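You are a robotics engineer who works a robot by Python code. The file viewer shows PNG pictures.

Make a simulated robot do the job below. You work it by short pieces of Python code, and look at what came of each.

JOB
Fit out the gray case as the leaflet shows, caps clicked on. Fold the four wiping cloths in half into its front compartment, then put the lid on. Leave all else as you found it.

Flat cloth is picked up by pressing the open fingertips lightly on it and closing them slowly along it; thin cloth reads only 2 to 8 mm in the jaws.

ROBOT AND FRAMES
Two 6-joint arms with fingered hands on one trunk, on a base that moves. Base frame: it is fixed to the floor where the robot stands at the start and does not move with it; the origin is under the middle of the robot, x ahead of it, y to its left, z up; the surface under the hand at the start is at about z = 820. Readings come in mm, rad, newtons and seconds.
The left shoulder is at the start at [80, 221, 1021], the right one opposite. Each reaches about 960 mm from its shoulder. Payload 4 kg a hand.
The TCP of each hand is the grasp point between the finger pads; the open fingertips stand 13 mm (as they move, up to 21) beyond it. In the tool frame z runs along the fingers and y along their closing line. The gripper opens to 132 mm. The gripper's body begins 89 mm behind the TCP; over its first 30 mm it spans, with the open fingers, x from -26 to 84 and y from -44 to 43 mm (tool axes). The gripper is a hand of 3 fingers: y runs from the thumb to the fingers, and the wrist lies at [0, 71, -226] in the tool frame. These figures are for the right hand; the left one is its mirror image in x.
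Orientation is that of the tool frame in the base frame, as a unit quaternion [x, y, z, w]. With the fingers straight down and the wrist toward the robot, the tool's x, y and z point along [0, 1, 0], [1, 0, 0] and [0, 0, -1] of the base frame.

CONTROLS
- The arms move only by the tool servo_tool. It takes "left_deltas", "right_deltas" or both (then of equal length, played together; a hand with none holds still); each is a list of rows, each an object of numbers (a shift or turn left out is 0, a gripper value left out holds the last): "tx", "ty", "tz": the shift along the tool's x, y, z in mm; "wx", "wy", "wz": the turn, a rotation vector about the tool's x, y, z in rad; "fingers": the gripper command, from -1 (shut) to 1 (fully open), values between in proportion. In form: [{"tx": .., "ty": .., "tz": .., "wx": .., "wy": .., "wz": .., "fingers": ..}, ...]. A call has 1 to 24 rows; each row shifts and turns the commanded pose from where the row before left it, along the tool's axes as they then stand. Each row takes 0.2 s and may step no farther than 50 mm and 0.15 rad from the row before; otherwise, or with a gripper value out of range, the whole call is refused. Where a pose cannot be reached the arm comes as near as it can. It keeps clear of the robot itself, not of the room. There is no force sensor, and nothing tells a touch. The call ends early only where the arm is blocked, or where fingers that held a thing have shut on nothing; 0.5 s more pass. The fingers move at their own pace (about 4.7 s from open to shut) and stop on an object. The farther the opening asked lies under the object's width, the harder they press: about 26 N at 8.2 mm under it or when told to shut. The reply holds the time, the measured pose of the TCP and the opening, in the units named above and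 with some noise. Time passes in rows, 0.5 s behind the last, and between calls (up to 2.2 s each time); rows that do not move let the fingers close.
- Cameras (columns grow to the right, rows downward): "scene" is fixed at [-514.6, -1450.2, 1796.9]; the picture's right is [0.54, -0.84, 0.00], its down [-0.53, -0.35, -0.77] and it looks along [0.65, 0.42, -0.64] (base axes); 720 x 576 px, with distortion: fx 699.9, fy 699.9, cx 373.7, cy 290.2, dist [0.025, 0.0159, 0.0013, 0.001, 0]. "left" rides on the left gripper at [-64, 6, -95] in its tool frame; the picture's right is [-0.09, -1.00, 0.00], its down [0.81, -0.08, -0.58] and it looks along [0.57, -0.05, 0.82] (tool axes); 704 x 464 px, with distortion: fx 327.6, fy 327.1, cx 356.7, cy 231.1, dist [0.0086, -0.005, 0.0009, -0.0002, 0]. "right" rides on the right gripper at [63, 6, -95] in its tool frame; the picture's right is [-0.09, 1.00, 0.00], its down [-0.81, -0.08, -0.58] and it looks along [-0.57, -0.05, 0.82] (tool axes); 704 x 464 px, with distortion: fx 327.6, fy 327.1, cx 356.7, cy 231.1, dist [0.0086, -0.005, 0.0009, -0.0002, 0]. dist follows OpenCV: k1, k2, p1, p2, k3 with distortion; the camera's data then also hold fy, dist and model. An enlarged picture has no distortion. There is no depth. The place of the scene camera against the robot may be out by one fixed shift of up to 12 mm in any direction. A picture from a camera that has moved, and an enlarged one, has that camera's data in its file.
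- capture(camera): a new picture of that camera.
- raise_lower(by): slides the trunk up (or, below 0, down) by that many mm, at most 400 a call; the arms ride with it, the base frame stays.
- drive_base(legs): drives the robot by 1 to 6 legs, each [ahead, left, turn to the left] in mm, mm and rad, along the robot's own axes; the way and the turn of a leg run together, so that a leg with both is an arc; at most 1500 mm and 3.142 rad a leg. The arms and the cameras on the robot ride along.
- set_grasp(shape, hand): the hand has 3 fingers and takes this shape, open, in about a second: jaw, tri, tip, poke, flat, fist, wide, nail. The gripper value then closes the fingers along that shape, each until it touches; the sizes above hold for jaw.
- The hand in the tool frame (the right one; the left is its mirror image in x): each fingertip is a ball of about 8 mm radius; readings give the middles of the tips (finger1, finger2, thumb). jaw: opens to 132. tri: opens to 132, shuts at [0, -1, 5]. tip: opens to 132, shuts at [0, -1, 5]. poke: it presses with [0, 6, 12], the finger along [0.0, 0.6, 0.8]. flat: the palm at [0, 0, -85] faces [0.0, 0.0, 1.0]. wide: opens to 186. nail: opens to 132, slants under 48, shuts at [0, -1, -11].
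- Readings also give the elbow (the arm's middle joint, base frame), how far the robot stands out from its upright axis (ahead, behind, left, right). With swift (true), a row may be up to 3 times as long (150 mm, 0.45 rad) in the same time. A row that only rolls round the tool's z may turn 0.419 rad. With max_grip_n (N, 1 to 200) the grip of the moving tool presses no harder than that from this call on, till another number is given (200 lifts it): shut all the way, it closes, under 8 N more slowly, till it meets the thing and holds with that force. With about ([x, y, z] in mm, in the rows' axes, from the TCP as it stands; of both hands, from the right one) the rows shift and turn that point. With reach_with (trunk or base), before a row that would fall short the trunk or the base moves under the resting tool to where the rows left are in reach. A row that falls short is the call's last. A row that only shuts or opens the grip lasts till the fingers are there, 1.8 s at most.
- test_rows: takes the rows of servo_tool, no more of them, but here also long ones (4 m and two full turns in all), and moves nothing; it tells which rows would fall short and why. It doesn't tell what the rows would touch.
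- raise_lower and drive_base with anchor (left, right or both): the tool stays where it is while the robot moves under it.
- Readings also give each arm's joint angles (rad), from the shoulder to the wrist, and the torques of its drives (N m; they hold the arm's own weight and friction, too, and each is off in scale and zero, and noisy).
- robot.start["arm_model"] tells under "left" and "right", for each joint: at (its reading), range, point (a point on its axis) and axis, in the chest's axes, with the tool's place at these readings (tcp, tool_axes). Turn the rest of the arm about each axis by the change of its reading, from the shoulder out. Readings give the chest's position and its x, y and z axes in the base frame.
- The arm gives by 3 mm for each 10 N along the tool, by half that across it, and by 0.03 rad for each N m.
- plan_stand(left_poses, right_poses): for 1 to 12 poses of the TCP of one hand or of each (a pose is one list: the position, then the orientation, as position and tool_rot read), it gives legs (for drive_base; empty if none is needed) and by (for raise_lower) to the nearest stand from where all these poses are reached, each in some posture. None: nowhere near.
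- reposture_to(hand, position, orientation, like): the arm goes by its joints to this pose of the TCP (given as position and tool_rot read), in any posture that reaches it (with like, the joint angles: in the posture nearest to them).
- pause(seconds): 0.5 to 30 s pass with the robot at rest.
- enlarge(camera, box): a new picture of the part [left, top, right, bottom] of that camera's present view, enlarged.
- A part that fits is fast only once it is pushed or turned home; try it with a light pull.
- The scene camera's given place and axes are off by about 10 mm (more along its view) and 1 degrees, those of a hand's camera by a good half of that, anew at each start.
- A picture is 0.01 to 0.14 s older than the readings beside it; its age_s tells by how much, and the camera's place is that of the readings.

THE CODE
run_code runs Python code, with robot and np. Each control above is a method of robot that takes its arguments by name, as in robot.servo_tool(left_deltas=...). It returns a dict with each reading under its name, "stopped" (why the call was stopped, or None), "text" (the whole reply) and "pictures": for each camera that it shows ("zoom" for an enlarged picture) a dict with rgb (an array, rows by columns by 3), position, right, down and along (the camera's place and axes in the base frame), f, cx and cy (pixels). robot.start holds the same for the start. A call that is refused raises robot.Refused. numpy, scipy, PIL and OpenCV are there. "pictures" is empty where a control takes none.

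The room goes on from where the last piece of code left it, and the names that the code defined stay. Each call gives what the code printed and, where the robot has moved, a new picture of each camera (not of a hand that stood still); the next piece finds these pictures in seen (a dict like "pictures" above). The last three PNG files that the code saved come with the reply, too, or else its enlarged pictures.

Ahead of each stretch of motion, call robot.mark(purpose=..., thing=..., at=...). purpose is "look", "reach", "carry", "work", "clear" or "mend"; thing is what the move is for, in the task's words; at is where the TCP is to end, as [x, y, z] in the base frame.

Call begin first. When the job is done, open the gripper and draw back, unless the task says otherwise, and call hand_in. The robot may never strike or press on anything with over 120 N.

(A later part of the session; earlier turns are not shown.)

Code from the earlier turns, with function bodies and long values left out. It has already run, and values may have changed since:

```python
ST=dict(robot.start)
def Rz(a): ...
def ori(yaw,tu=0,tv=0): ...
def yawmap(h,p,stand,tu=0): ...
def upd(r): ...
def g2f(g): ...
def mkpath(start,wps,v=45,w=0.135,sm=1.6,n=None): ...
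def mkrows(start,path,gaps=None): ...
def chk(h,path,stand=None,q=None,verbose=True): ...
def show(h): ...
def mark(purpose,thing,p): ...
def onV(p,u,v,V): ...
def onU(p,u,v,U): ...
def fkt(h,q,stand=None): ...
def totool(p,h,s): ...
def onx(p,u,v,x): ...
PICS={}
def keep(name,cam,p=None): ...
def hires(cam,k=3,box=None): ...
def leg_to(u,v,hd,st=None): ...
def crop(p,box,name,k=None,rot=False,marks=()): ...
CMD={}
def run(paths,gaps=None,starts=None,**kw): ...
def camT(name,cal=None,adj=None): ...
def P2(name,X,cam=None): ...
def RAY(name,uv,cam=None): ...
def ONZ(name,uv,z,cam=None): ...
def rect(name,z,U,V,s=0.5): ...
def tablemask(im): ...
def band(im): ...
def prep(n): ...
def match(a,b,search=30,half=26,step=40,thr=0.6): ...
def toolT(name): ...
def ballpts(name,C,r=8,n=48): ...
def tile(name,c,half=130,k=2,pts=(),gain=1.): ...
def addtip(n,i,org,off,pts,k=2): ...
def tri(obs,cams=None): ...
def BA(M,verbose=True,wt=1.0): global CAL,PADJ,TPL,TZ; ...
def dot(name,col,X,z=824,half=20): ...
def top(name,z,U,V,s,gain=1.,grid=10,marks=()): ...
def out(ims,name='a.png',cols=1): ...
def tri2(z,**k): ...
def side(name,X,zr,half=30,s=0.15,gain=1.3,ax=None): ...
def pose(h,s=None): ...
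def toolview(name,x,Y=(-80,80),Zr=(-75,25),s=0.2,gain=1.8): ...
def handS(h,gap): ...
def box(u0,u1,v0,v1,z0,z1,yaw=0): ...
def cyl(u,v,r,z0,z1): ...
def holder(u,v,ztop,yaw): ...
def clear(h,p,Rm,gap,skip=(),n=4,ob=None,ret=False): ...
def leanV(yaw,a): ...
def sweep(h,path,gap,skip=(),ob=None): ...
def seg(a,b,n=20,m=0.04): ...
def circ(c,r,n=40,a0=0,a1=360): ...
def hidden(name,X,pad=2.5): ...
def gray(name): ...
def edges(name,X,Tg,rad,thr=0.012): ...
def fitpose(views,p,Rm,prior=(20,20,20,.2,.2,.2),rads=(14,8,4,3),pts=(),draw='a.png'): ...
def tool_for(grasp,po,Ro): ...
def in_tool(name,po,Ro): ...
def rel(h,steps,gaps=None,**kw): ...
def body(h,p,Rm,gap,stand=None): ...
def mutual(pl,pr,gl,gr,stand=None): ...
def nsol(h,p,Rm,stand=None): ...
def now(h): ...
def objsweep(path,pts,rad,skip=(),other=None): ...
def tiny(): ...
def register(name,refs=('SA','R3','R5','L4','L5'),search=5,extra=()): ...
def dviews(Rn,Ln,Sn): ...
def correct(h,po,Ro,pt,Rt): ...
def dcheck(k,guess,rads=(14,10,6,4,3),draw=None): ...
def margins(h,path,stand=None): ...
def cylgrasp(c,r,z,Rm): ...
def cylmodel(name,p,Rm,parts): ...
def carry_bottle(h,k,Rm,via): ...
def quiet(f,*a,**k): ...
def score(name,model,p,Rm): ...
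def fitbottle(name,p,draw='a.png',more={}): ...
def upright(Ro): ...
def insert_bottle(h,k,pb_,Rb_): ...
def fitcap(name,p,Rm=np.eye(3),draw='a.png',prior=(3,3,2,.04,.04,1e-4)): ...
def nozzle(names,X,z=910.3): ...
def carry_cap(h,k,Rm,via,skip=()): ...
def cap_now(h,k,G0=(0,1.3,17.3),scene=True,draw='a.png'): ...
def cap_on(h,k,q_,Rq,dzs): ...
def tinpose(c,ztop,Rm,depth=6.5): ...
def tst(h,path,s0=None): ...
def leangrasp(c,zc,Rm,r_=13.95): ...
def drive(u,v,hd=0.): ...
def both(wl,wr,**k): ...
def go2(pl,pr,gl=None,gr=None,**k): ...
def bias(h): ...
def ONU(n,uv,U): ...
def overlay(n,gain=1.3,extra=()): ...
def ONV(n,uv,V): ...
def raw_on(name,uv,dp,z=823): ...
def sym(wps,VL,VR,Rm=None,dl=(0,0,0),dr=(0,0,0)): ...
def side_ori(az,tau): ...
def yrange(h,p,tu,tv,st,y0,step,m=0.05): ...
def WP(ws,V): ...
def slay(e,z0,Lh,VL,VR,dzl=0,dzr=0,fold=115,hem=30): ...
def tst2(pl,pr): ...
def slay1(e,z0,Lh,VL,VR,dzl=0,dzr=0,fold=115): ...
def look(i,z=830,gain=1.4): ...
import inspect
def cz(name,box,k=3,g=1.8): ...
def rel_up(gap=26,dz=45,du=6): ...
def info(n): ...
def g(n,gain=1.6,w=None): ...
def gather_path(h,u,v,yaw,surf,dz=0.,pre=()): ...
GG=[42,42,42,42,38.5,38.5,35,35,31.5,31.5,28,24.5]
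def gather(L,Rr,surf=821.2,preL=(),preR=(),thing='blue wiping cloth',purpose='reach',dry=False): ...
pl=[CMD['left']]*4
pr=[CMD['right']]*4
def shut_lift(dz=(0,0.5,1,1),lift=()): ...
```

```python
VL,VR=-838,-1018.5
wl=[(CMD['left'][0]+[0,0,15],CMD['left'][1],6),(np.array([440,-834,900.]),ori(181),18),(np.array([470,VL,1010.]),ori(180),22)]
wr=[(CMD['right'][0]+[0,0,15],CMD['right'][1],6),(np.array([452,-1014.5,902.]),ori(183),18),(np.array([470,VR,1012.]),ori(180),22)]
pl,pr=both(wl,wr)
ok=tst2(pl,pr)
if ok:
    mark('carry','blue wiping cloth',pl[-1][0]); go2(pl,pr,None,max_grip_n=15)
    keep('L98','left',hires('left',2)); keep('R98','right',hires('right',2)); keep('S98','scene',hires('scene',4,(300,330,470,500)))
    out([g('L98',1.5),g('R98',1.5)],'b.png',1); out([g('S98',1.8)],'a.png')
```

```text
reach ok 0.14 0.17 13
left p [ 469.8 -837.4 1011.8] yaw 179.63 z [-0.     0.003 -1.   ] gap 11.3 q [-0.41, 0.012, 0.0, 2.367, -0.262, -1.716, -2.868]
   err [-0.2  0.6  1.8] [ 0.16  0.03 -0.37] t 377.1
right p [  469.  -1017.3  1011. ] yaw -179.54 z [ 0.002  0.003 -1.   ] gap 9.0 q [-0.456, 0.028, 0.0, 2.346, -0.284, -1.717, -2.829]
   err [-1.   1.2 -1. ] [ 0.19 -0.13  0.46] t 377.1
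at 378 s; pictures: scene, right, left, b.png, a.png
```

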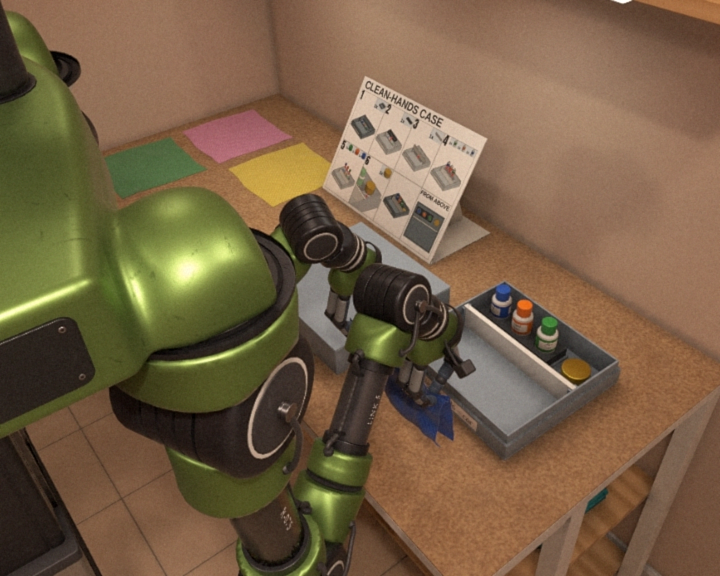

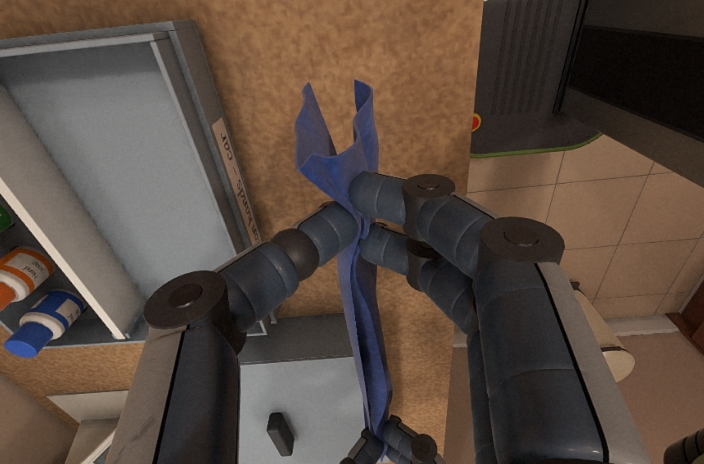

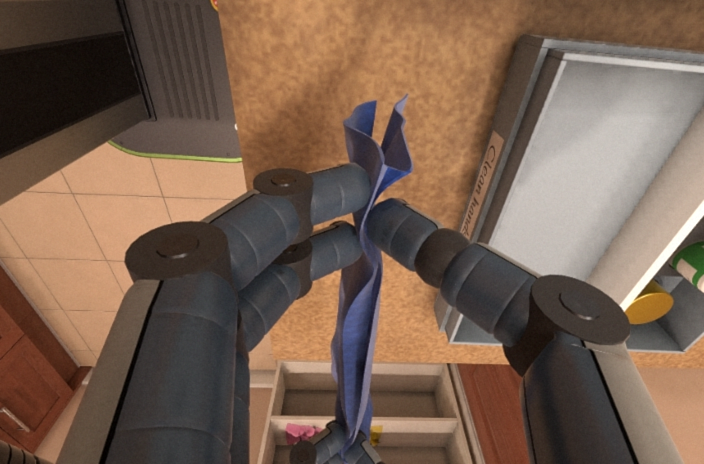

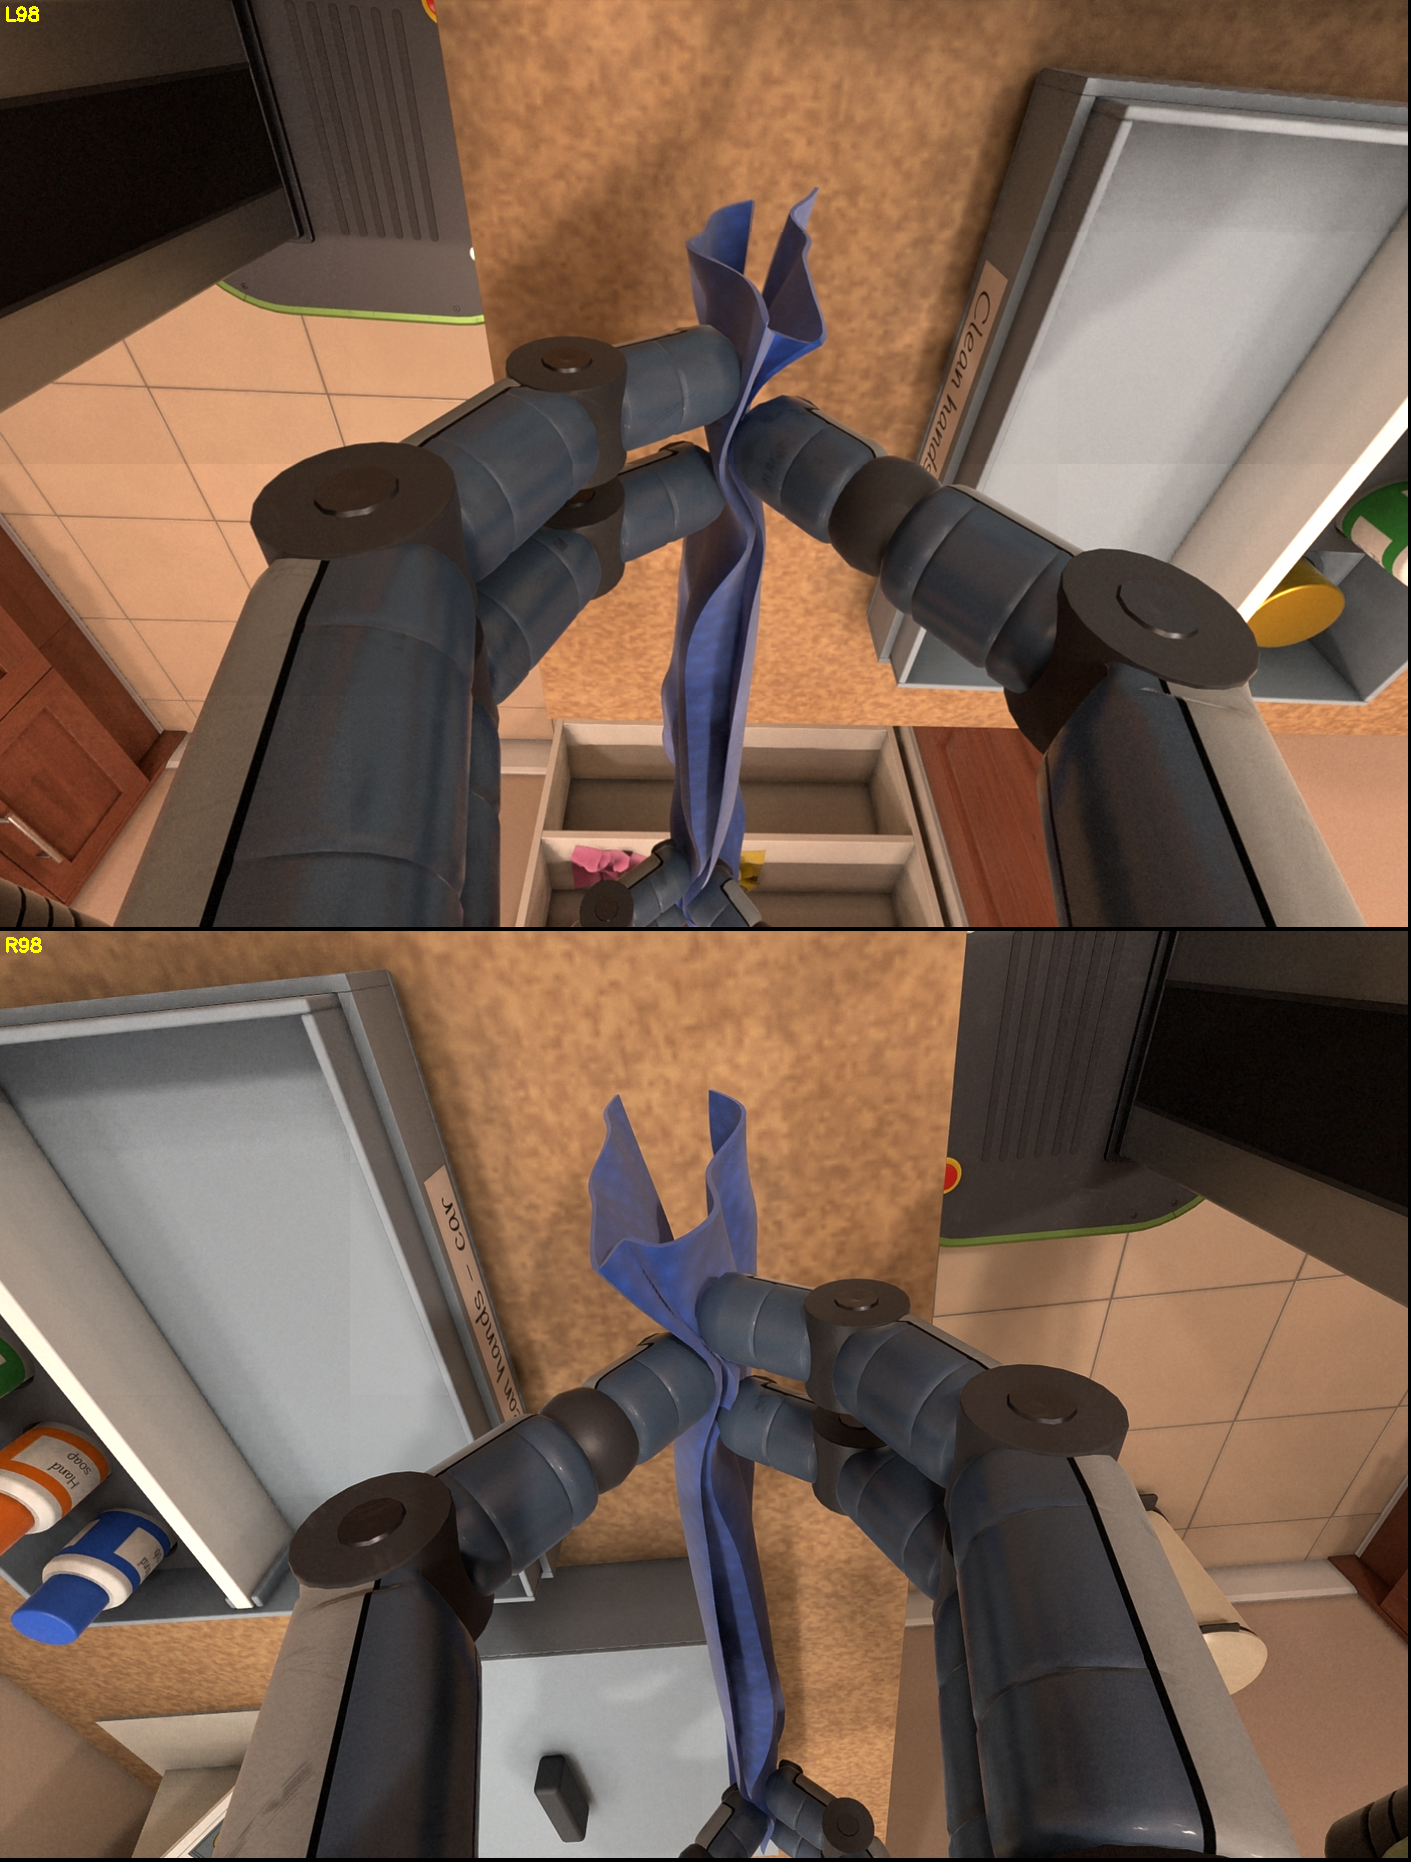

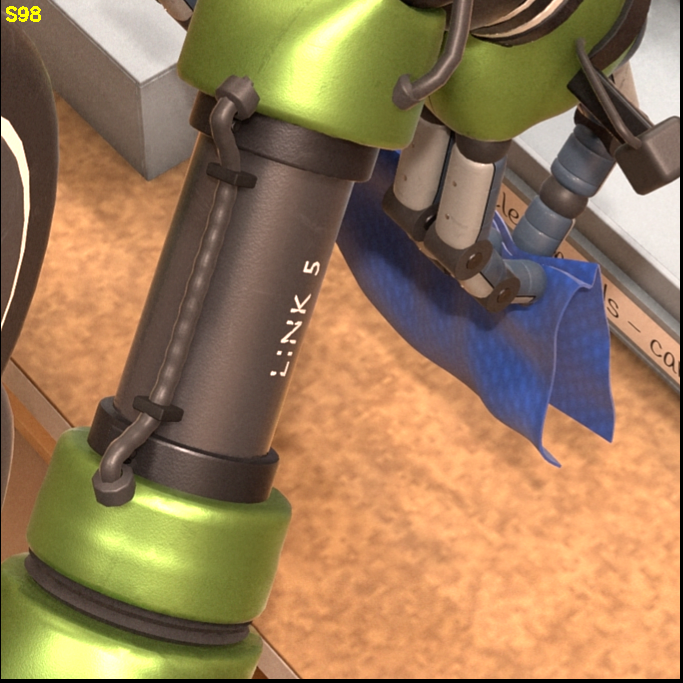

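```python
print('R far',tri([('S98',(612,441)),('R98',(618,165))]))
print('R near',tri([('S98',(560,465)),('R98',(710,160))]))
for z in (895,900,905,910): print(z,ONZ('L98',(815,188),z).round(1),ONZ('L98',(752,201),z).round(1))
print(PICS['L98']['pic']['position'])
keep('L99','left',hires('left',4,(300,70,476,186))); keep('R99','right',hires('right',4,(260,60,436,176)))
out([g('L99',1.8),g('R99',1.8)],'b.png',2)
```

```text
R far (array([  492.712, -1050.038,   912.509]), [array([-0.579,  0.64 ,  0.027]), array([ 0.087, -0.096, -0.004])])
R near (array([  466.563, -1049.982,   918.256]), [array([-0.121,  0.169,  0.028]), array([ 0.018, -0.025, -0.004])])
895 [ 494.5 -820.7  895. ] [ 476.  -825.9  895. ]
900 [ 493.6 -819.6  900. ] [ 475.5 -824.7  900. ]
905 [ 492.8 -818.5  905. ] [ 475.1 -823.5  905. ]
910 [ 491.9 -817.5  910. ] [ 474.7 -822.3  910. ]
[ 180.222 -884.589 1106.9  ]
at 378 s; pictures: b.png
```

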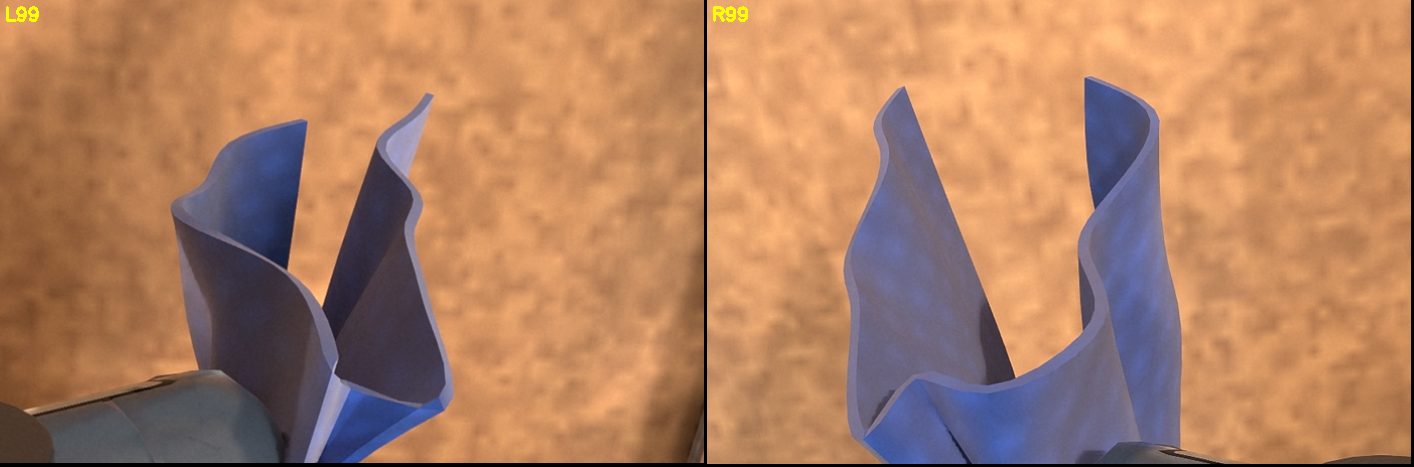

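```python
def drape_in(VL,VR,z0=828.2,uend=694,pre=()):
    def ws(dz): return list(pre)+[(540,938+dz,24,0),(560,930+dz,14,0),(605,922+dz,14,0),(645,897+dz,14,4),(675,max(868,z0+36)+dz,12,12),(uend,z0+21+dz,7,20)]
    return both(WP(ws(-1.2),VL),WP(ws(0.7),VR))
pl,pr=drape_in(-841.5,-1022.5)
ok=tst2(pl,pr); sweep('left',pl,10); sweep('right',pr,10)
if ok:
    mark('carry','blue wiping cloth',pl[-1][0]); go2(pl,pr,None,max_grip_n=15)
    look(100); out([g('L100',1.4),g('R100',1.4)],'b.png',1)
```

```text
reach ok 0.13 0.15 22
left clearance [(3.6, 'floor', 'f10.0', 21), (9.9, 'table', 'f10.0', 21), (21.5, 'wL', 'f22.0', 20), (22.0, 'div', 'th1.3', 21), (23.0, 'wF', 'f10.0', 10), (26.5, 'sL', 'f21.3', 21)]
right clearance [(5.5, 'floor', 'f10.0', 21), (11.8, 'table', 'f10.0', 21), (22.5, 'div', 'th1.3', 21), (24.8, 'wF', 'f10.0', 10), (32.5, 'wR', 'f12.0', 20), (37.6, 'sR', 'f11.3', 21)]
left p [ 694.8 -841.7  850.2] yaw 179.50 z [ 0.346  0.004 -0.938] gap 9.2 q [-0.284, 0.183, 0.0, 1.524, -0.382, -0.709, -2.71]
   err [ 0.8 -0.2  2.2] [ 0.39 -0.26 -0.35] t 382.5
right p [  693.4 -1019.    849. ] yaw -179.60 z [ 0.345  0.011 -0.939] gap 8.9 q [-0.302, 0.192, 0.0, 1.511, -0.389, -0.709, -2.684]
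   err [-0.6  3.5 -0.9] [ 0.46 -0.16  0.57] t 382.5
at 383 s; pictures: scene, right, left, a.png, c.png, b.png
```

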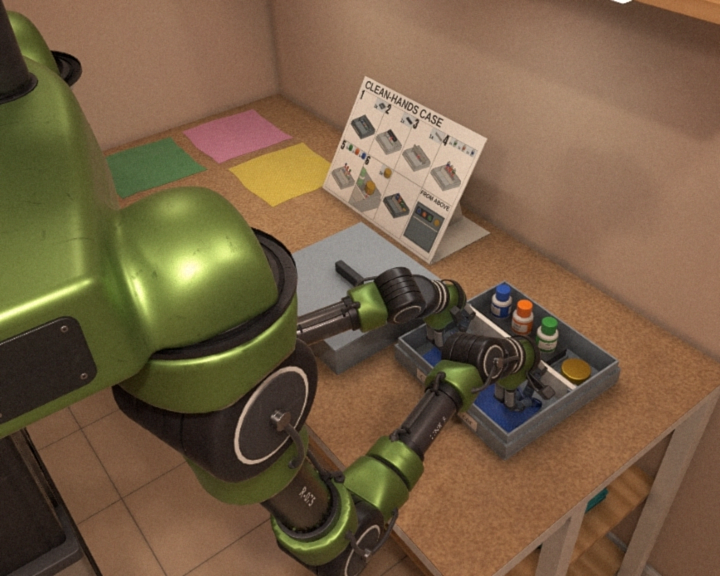

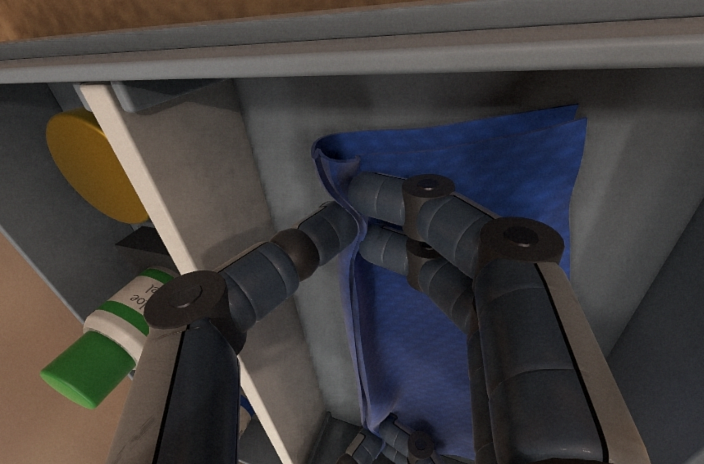

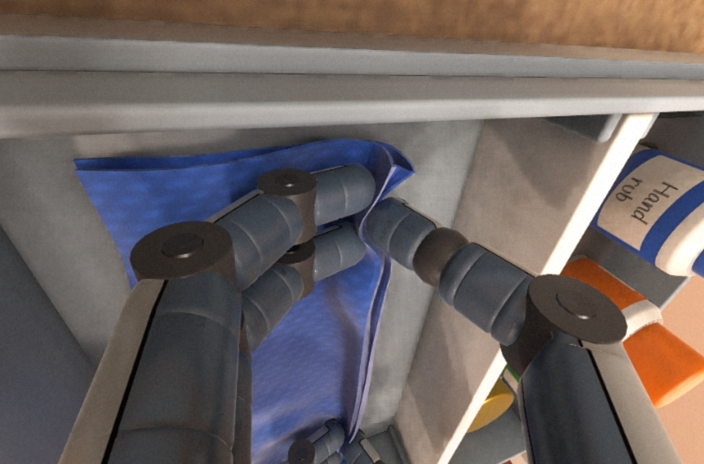

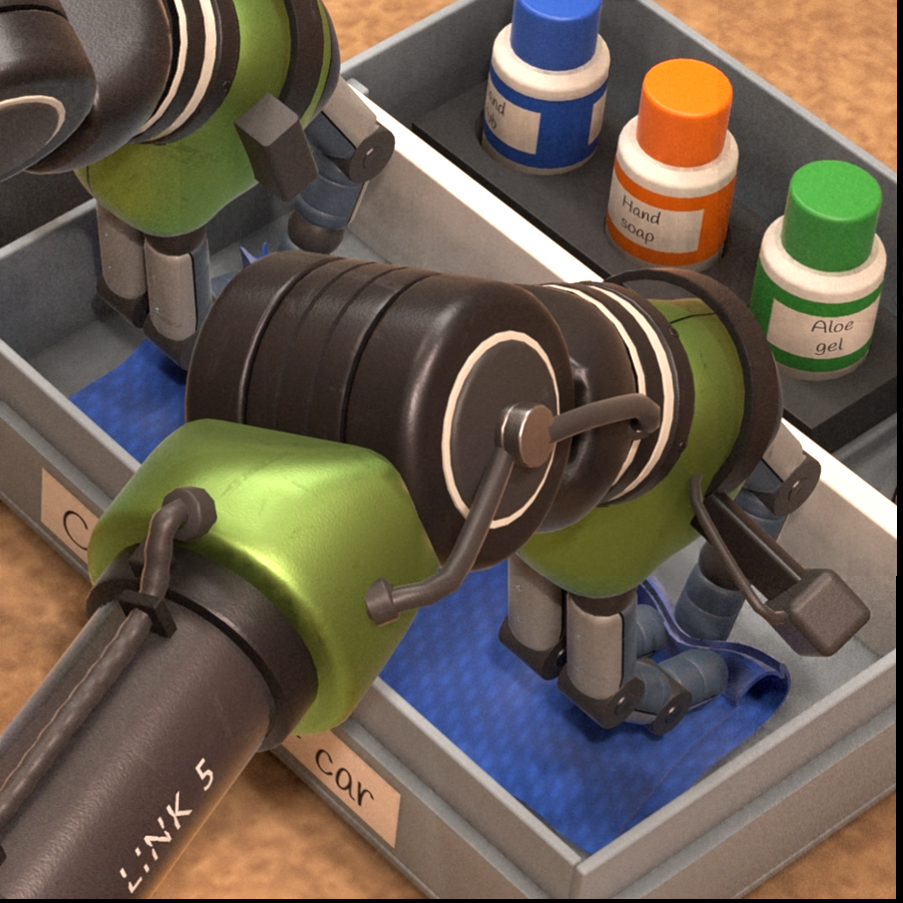

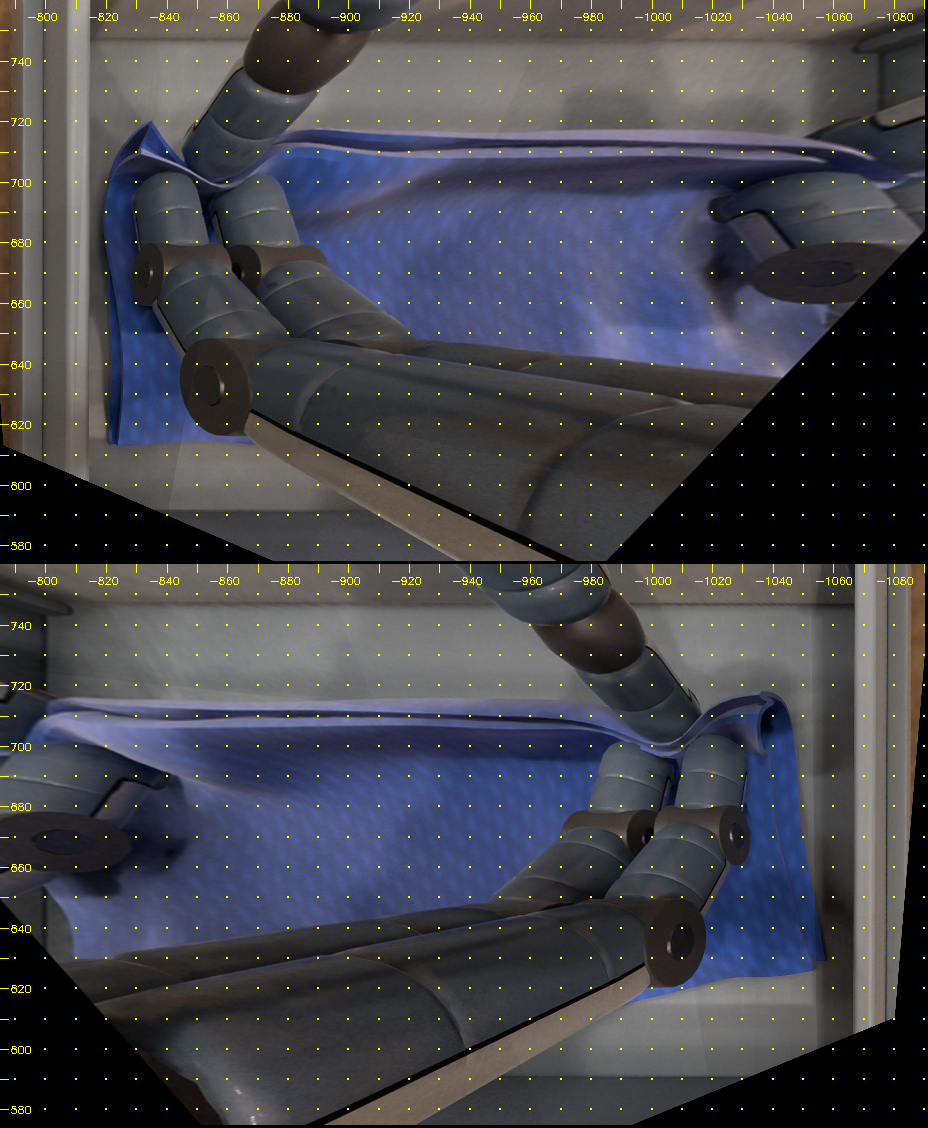

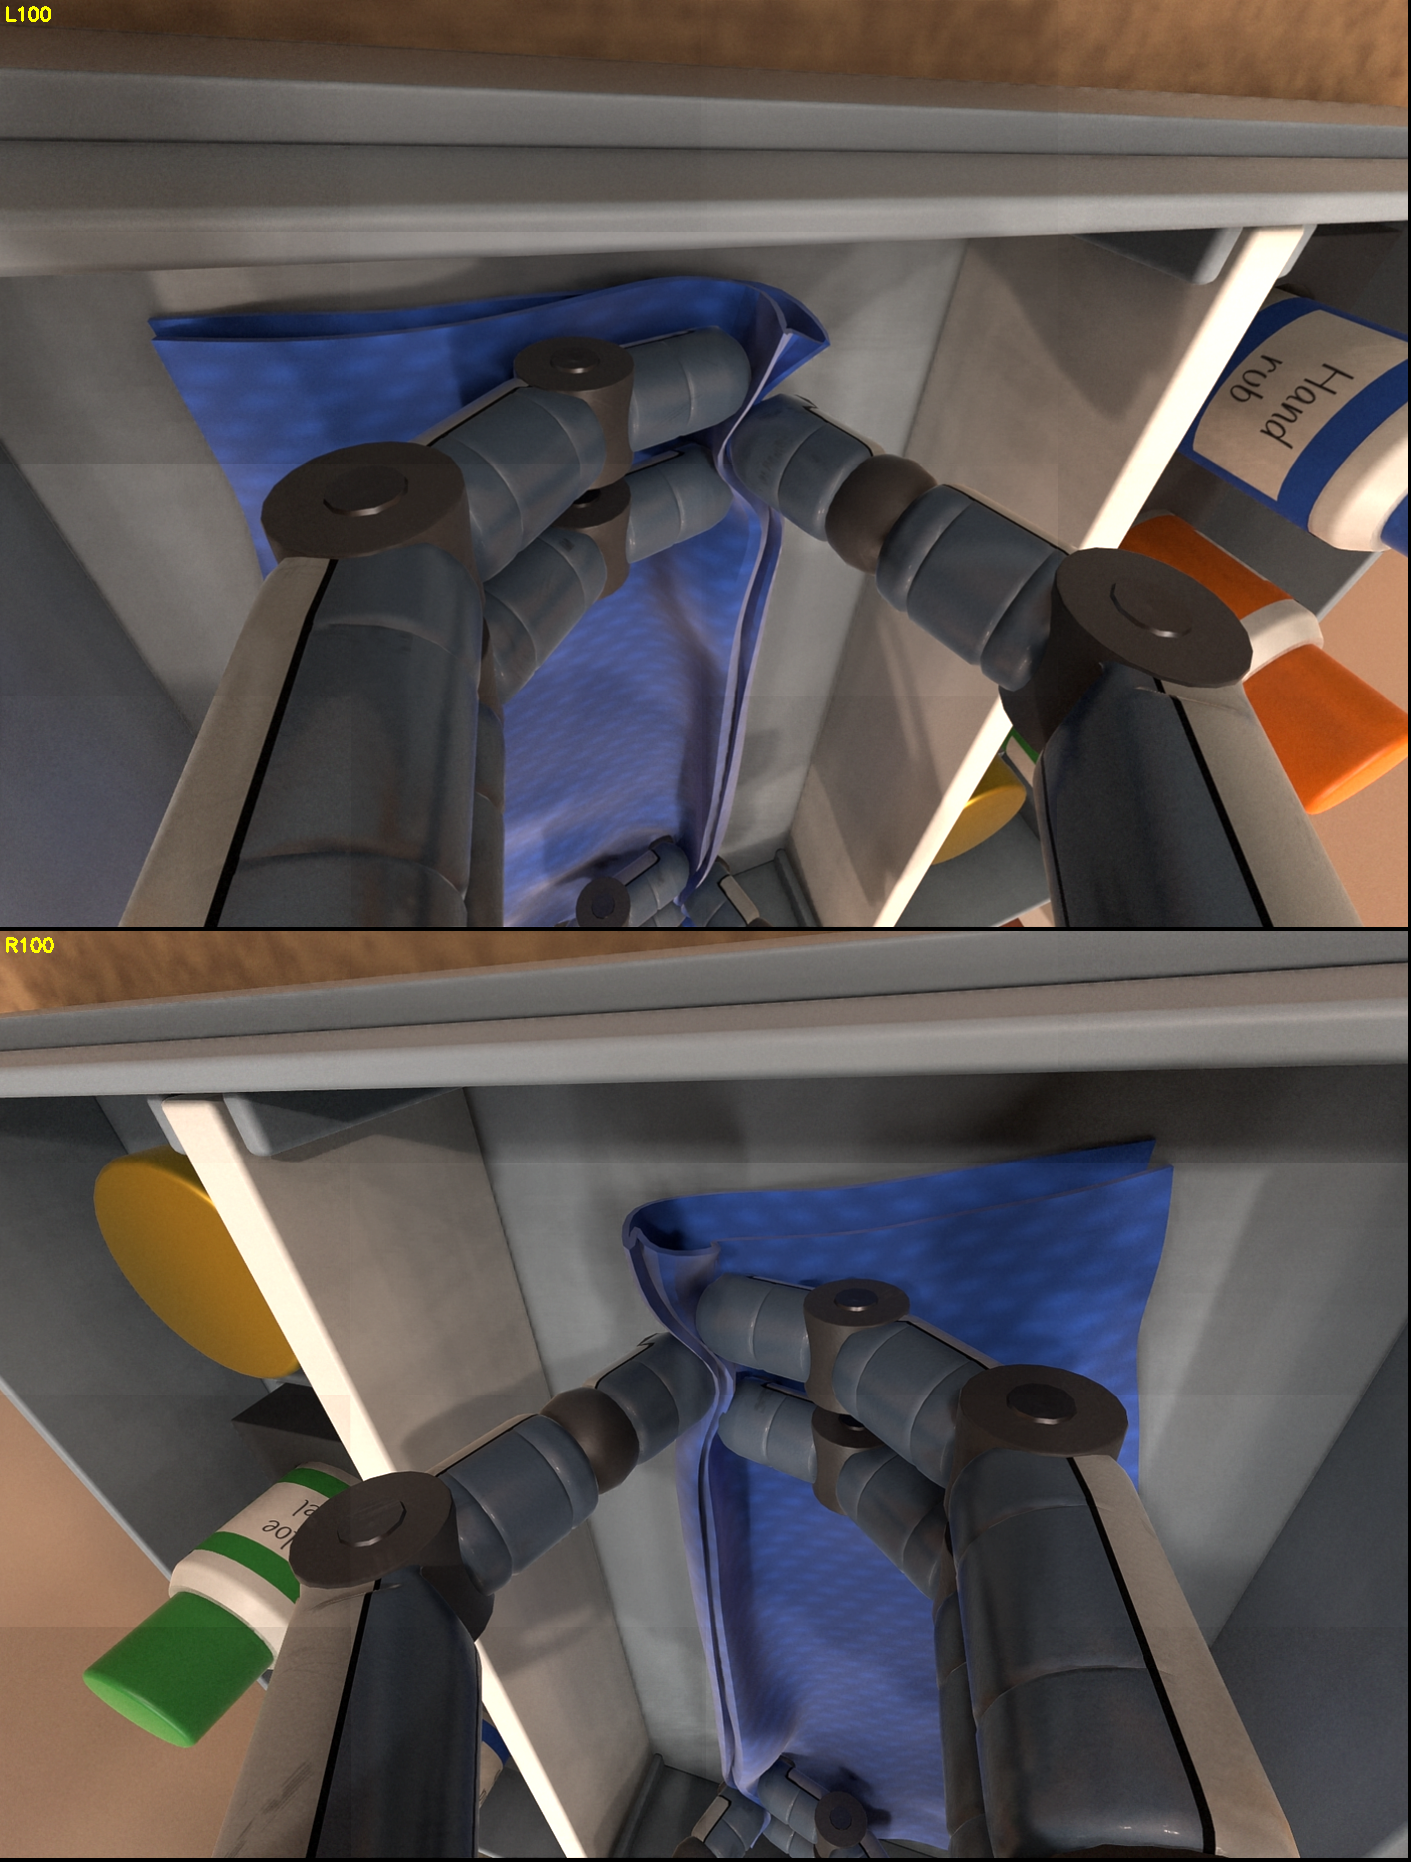

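```python
def release_fold(thing,run_=True):
    ps={}
    for h in ('left','right'):
        p,Rm=CMD[h]
        ps[h]=[(p+d,Rm) for d in ([1,0,-1],[2,0,-1.5],[4,0,-1],[7,0,2],[8,0,9],[6,0,22],[0,0,42])]+[(p+[-10,0,66],ori(180,13)),(p+[-20,0,86],ori(180,6)),(p+[-25,0,95],ori(180,2))]
    G=[15,21,23,23,23,23,28,34,40,42]
    ok=tst2(ps['left'],ps['right']); sweep('left',ps['left'],G); sweep('right',ps['right'],G)
    if ok and run_:
        mark('clear',thing,ps['left'][-1][0]); go2(ps['left'],ps['right'],G)
    return ok
if release_fold('blue wiping cloth'):
    look(101); out([g('L101',1.4),g('R101',1.4)],'b.png',1)
```

```text
reach ok 0.1 0.12 10
left clearance [(0.2, 'floor', 'f10.0', 1), (6.5, 'table', 'f10.0', 1), (11.9, 'div', 'th1.2', 3), (21.4, 'wL', 'f22.2', 1), (26.3, 'sL', 'f21.5', 1), (36.8, 'lid', 'cam', 1)]
right clearance [(2.1, 'floor', 'f10.0', 1), (8.4, 'table', 'f10.0', 1), (12.1, 'div', 'th1.0', 3), (32.5, 'wR', 'f12.0', 0), (37.5, 'sR', 'f11.3', 0), (38.3, 'wF', 'f12.0', 1)]
left p [ 668.7 -841.8  945.6] yaw 179.78 z [ 0.043  0.006 -0.999] gap 41.0 q [-0.265, 0.344, 0.0, 1.688, -0.187, -1.309, -2.904]
   err [-0.3 -0.3  2.6] [ 0.35 -0.49 -0.2 ] t 385.1
right p [  668.4 -1020.    943.9] yaw -179.80 z [ 0.038  0.005 -0.999] gap 41.6 q [-0.278, 0.354, 0.0, 1.669, -0.187, -1.307, -2.883]
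   err [-0.6  2.5 -1. ] [ 0.29 -0.17  0.21] t 385.1
at 385 s; pictures: scene, right, left, a.png, c.png, b.png
```

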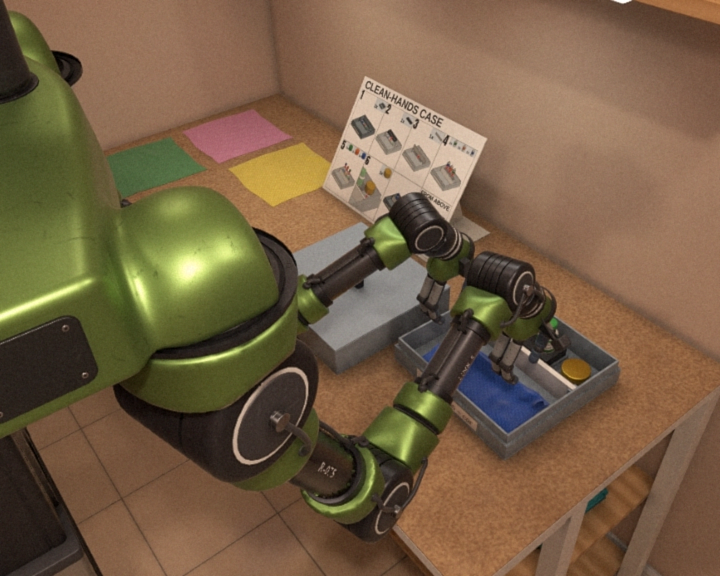

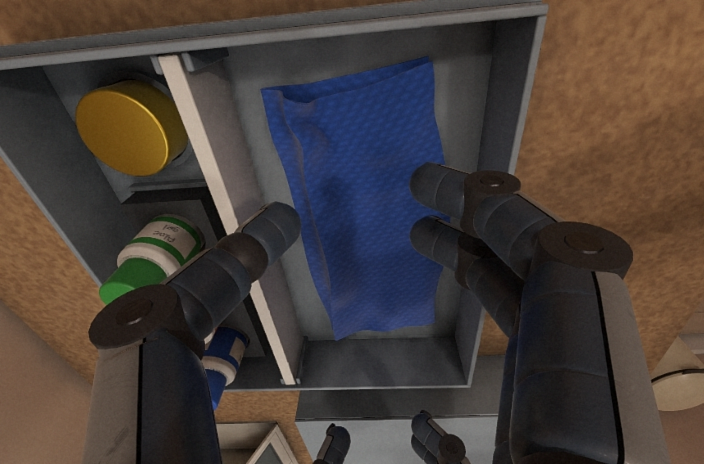

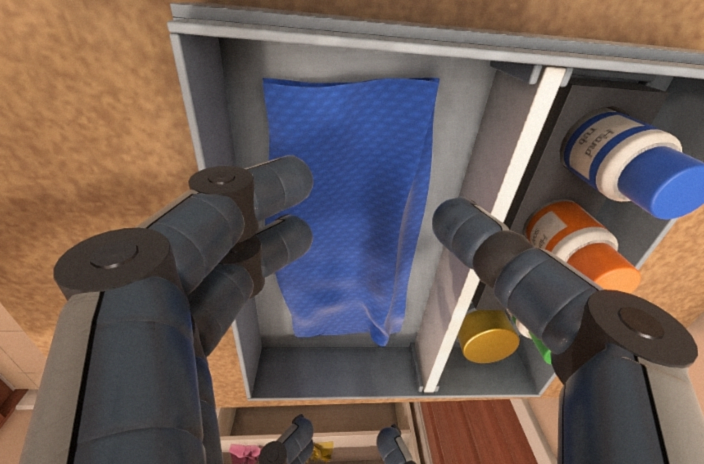

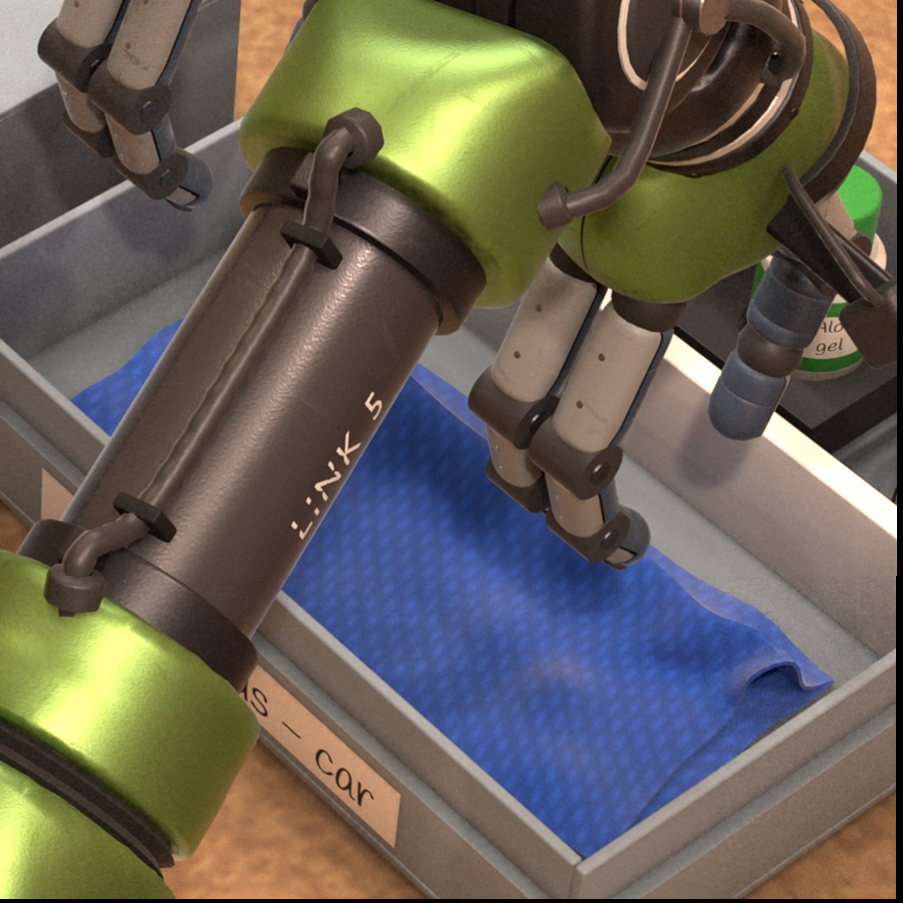

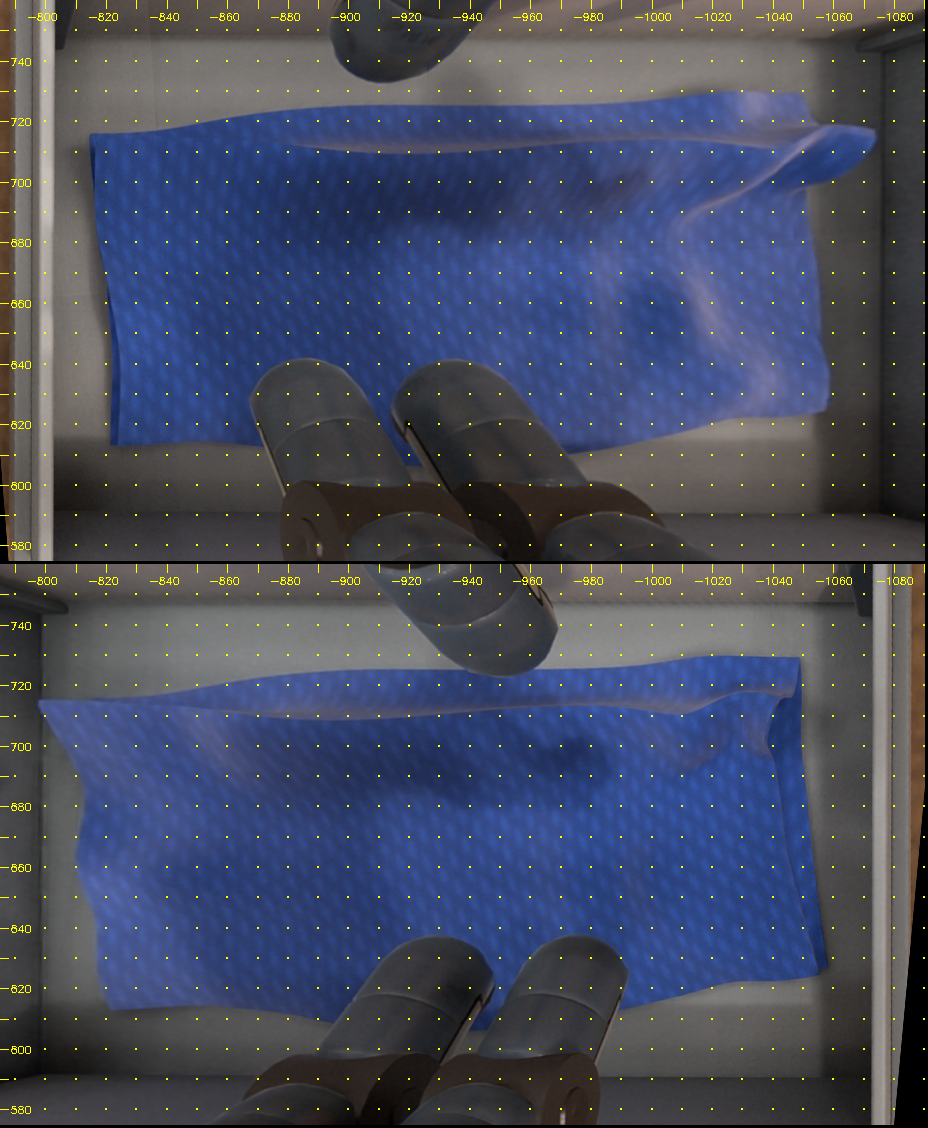

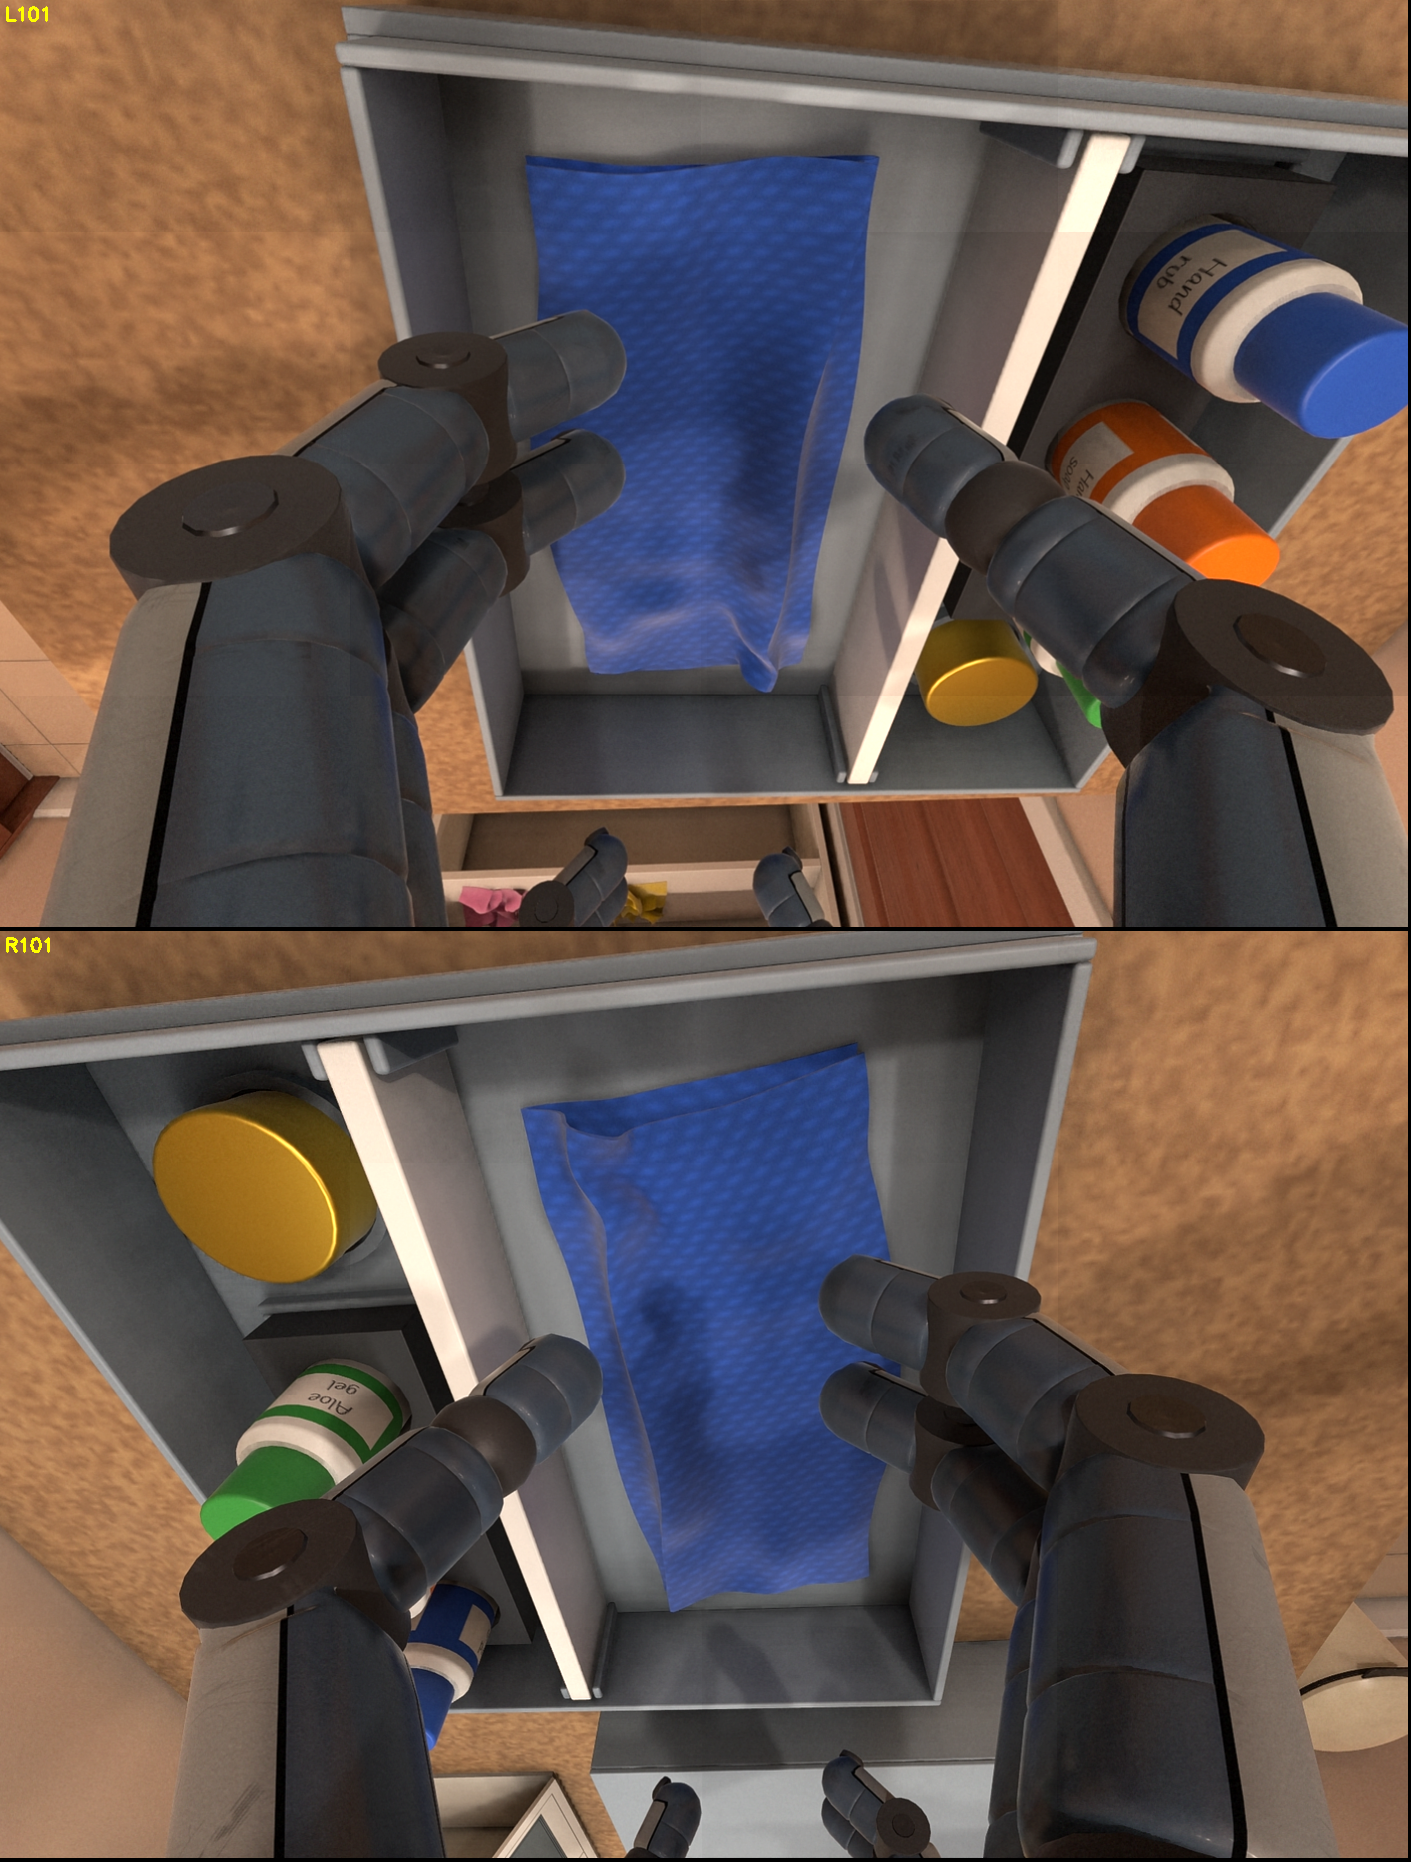

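```python
print(ST['stands out'])
keep('R102','right',hires('right',2))
out([g('R92',1.5),g('R94',1.5)],'a.png',1)
for ahead in (620,660,700,745):
    for z,t in ((830,0),(900,0),(1015,0)):
        pl=[(np.array([40+ahead,-846,z]),ori(180,t))]; pr=[(np.array([40+ahead,-1026,z]),ori(180,t))]
        print(ahead,z,margins('left',pl),margins('right',pr))
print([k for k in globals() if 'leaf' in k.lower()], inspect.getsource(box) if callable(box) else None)
```

```text
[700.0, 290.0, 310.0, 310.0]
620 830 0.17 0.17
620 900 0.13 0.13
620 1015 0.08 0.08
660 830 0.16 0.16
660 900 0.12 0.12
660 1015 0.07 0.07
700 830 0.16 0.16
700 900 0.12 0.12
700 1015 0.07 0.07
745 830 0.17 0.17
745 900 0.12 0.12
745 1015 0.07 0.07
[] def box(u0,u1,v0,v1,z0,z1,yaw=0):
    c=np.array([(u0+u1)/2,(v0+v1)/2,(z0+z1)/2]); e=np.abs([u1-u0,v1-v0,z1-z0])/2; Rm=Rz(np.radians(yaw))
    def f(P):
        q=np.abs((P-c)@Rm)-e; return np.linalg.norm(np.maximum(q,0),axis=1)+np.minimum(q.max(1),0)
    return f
at 385 s; pictures: a.png
```

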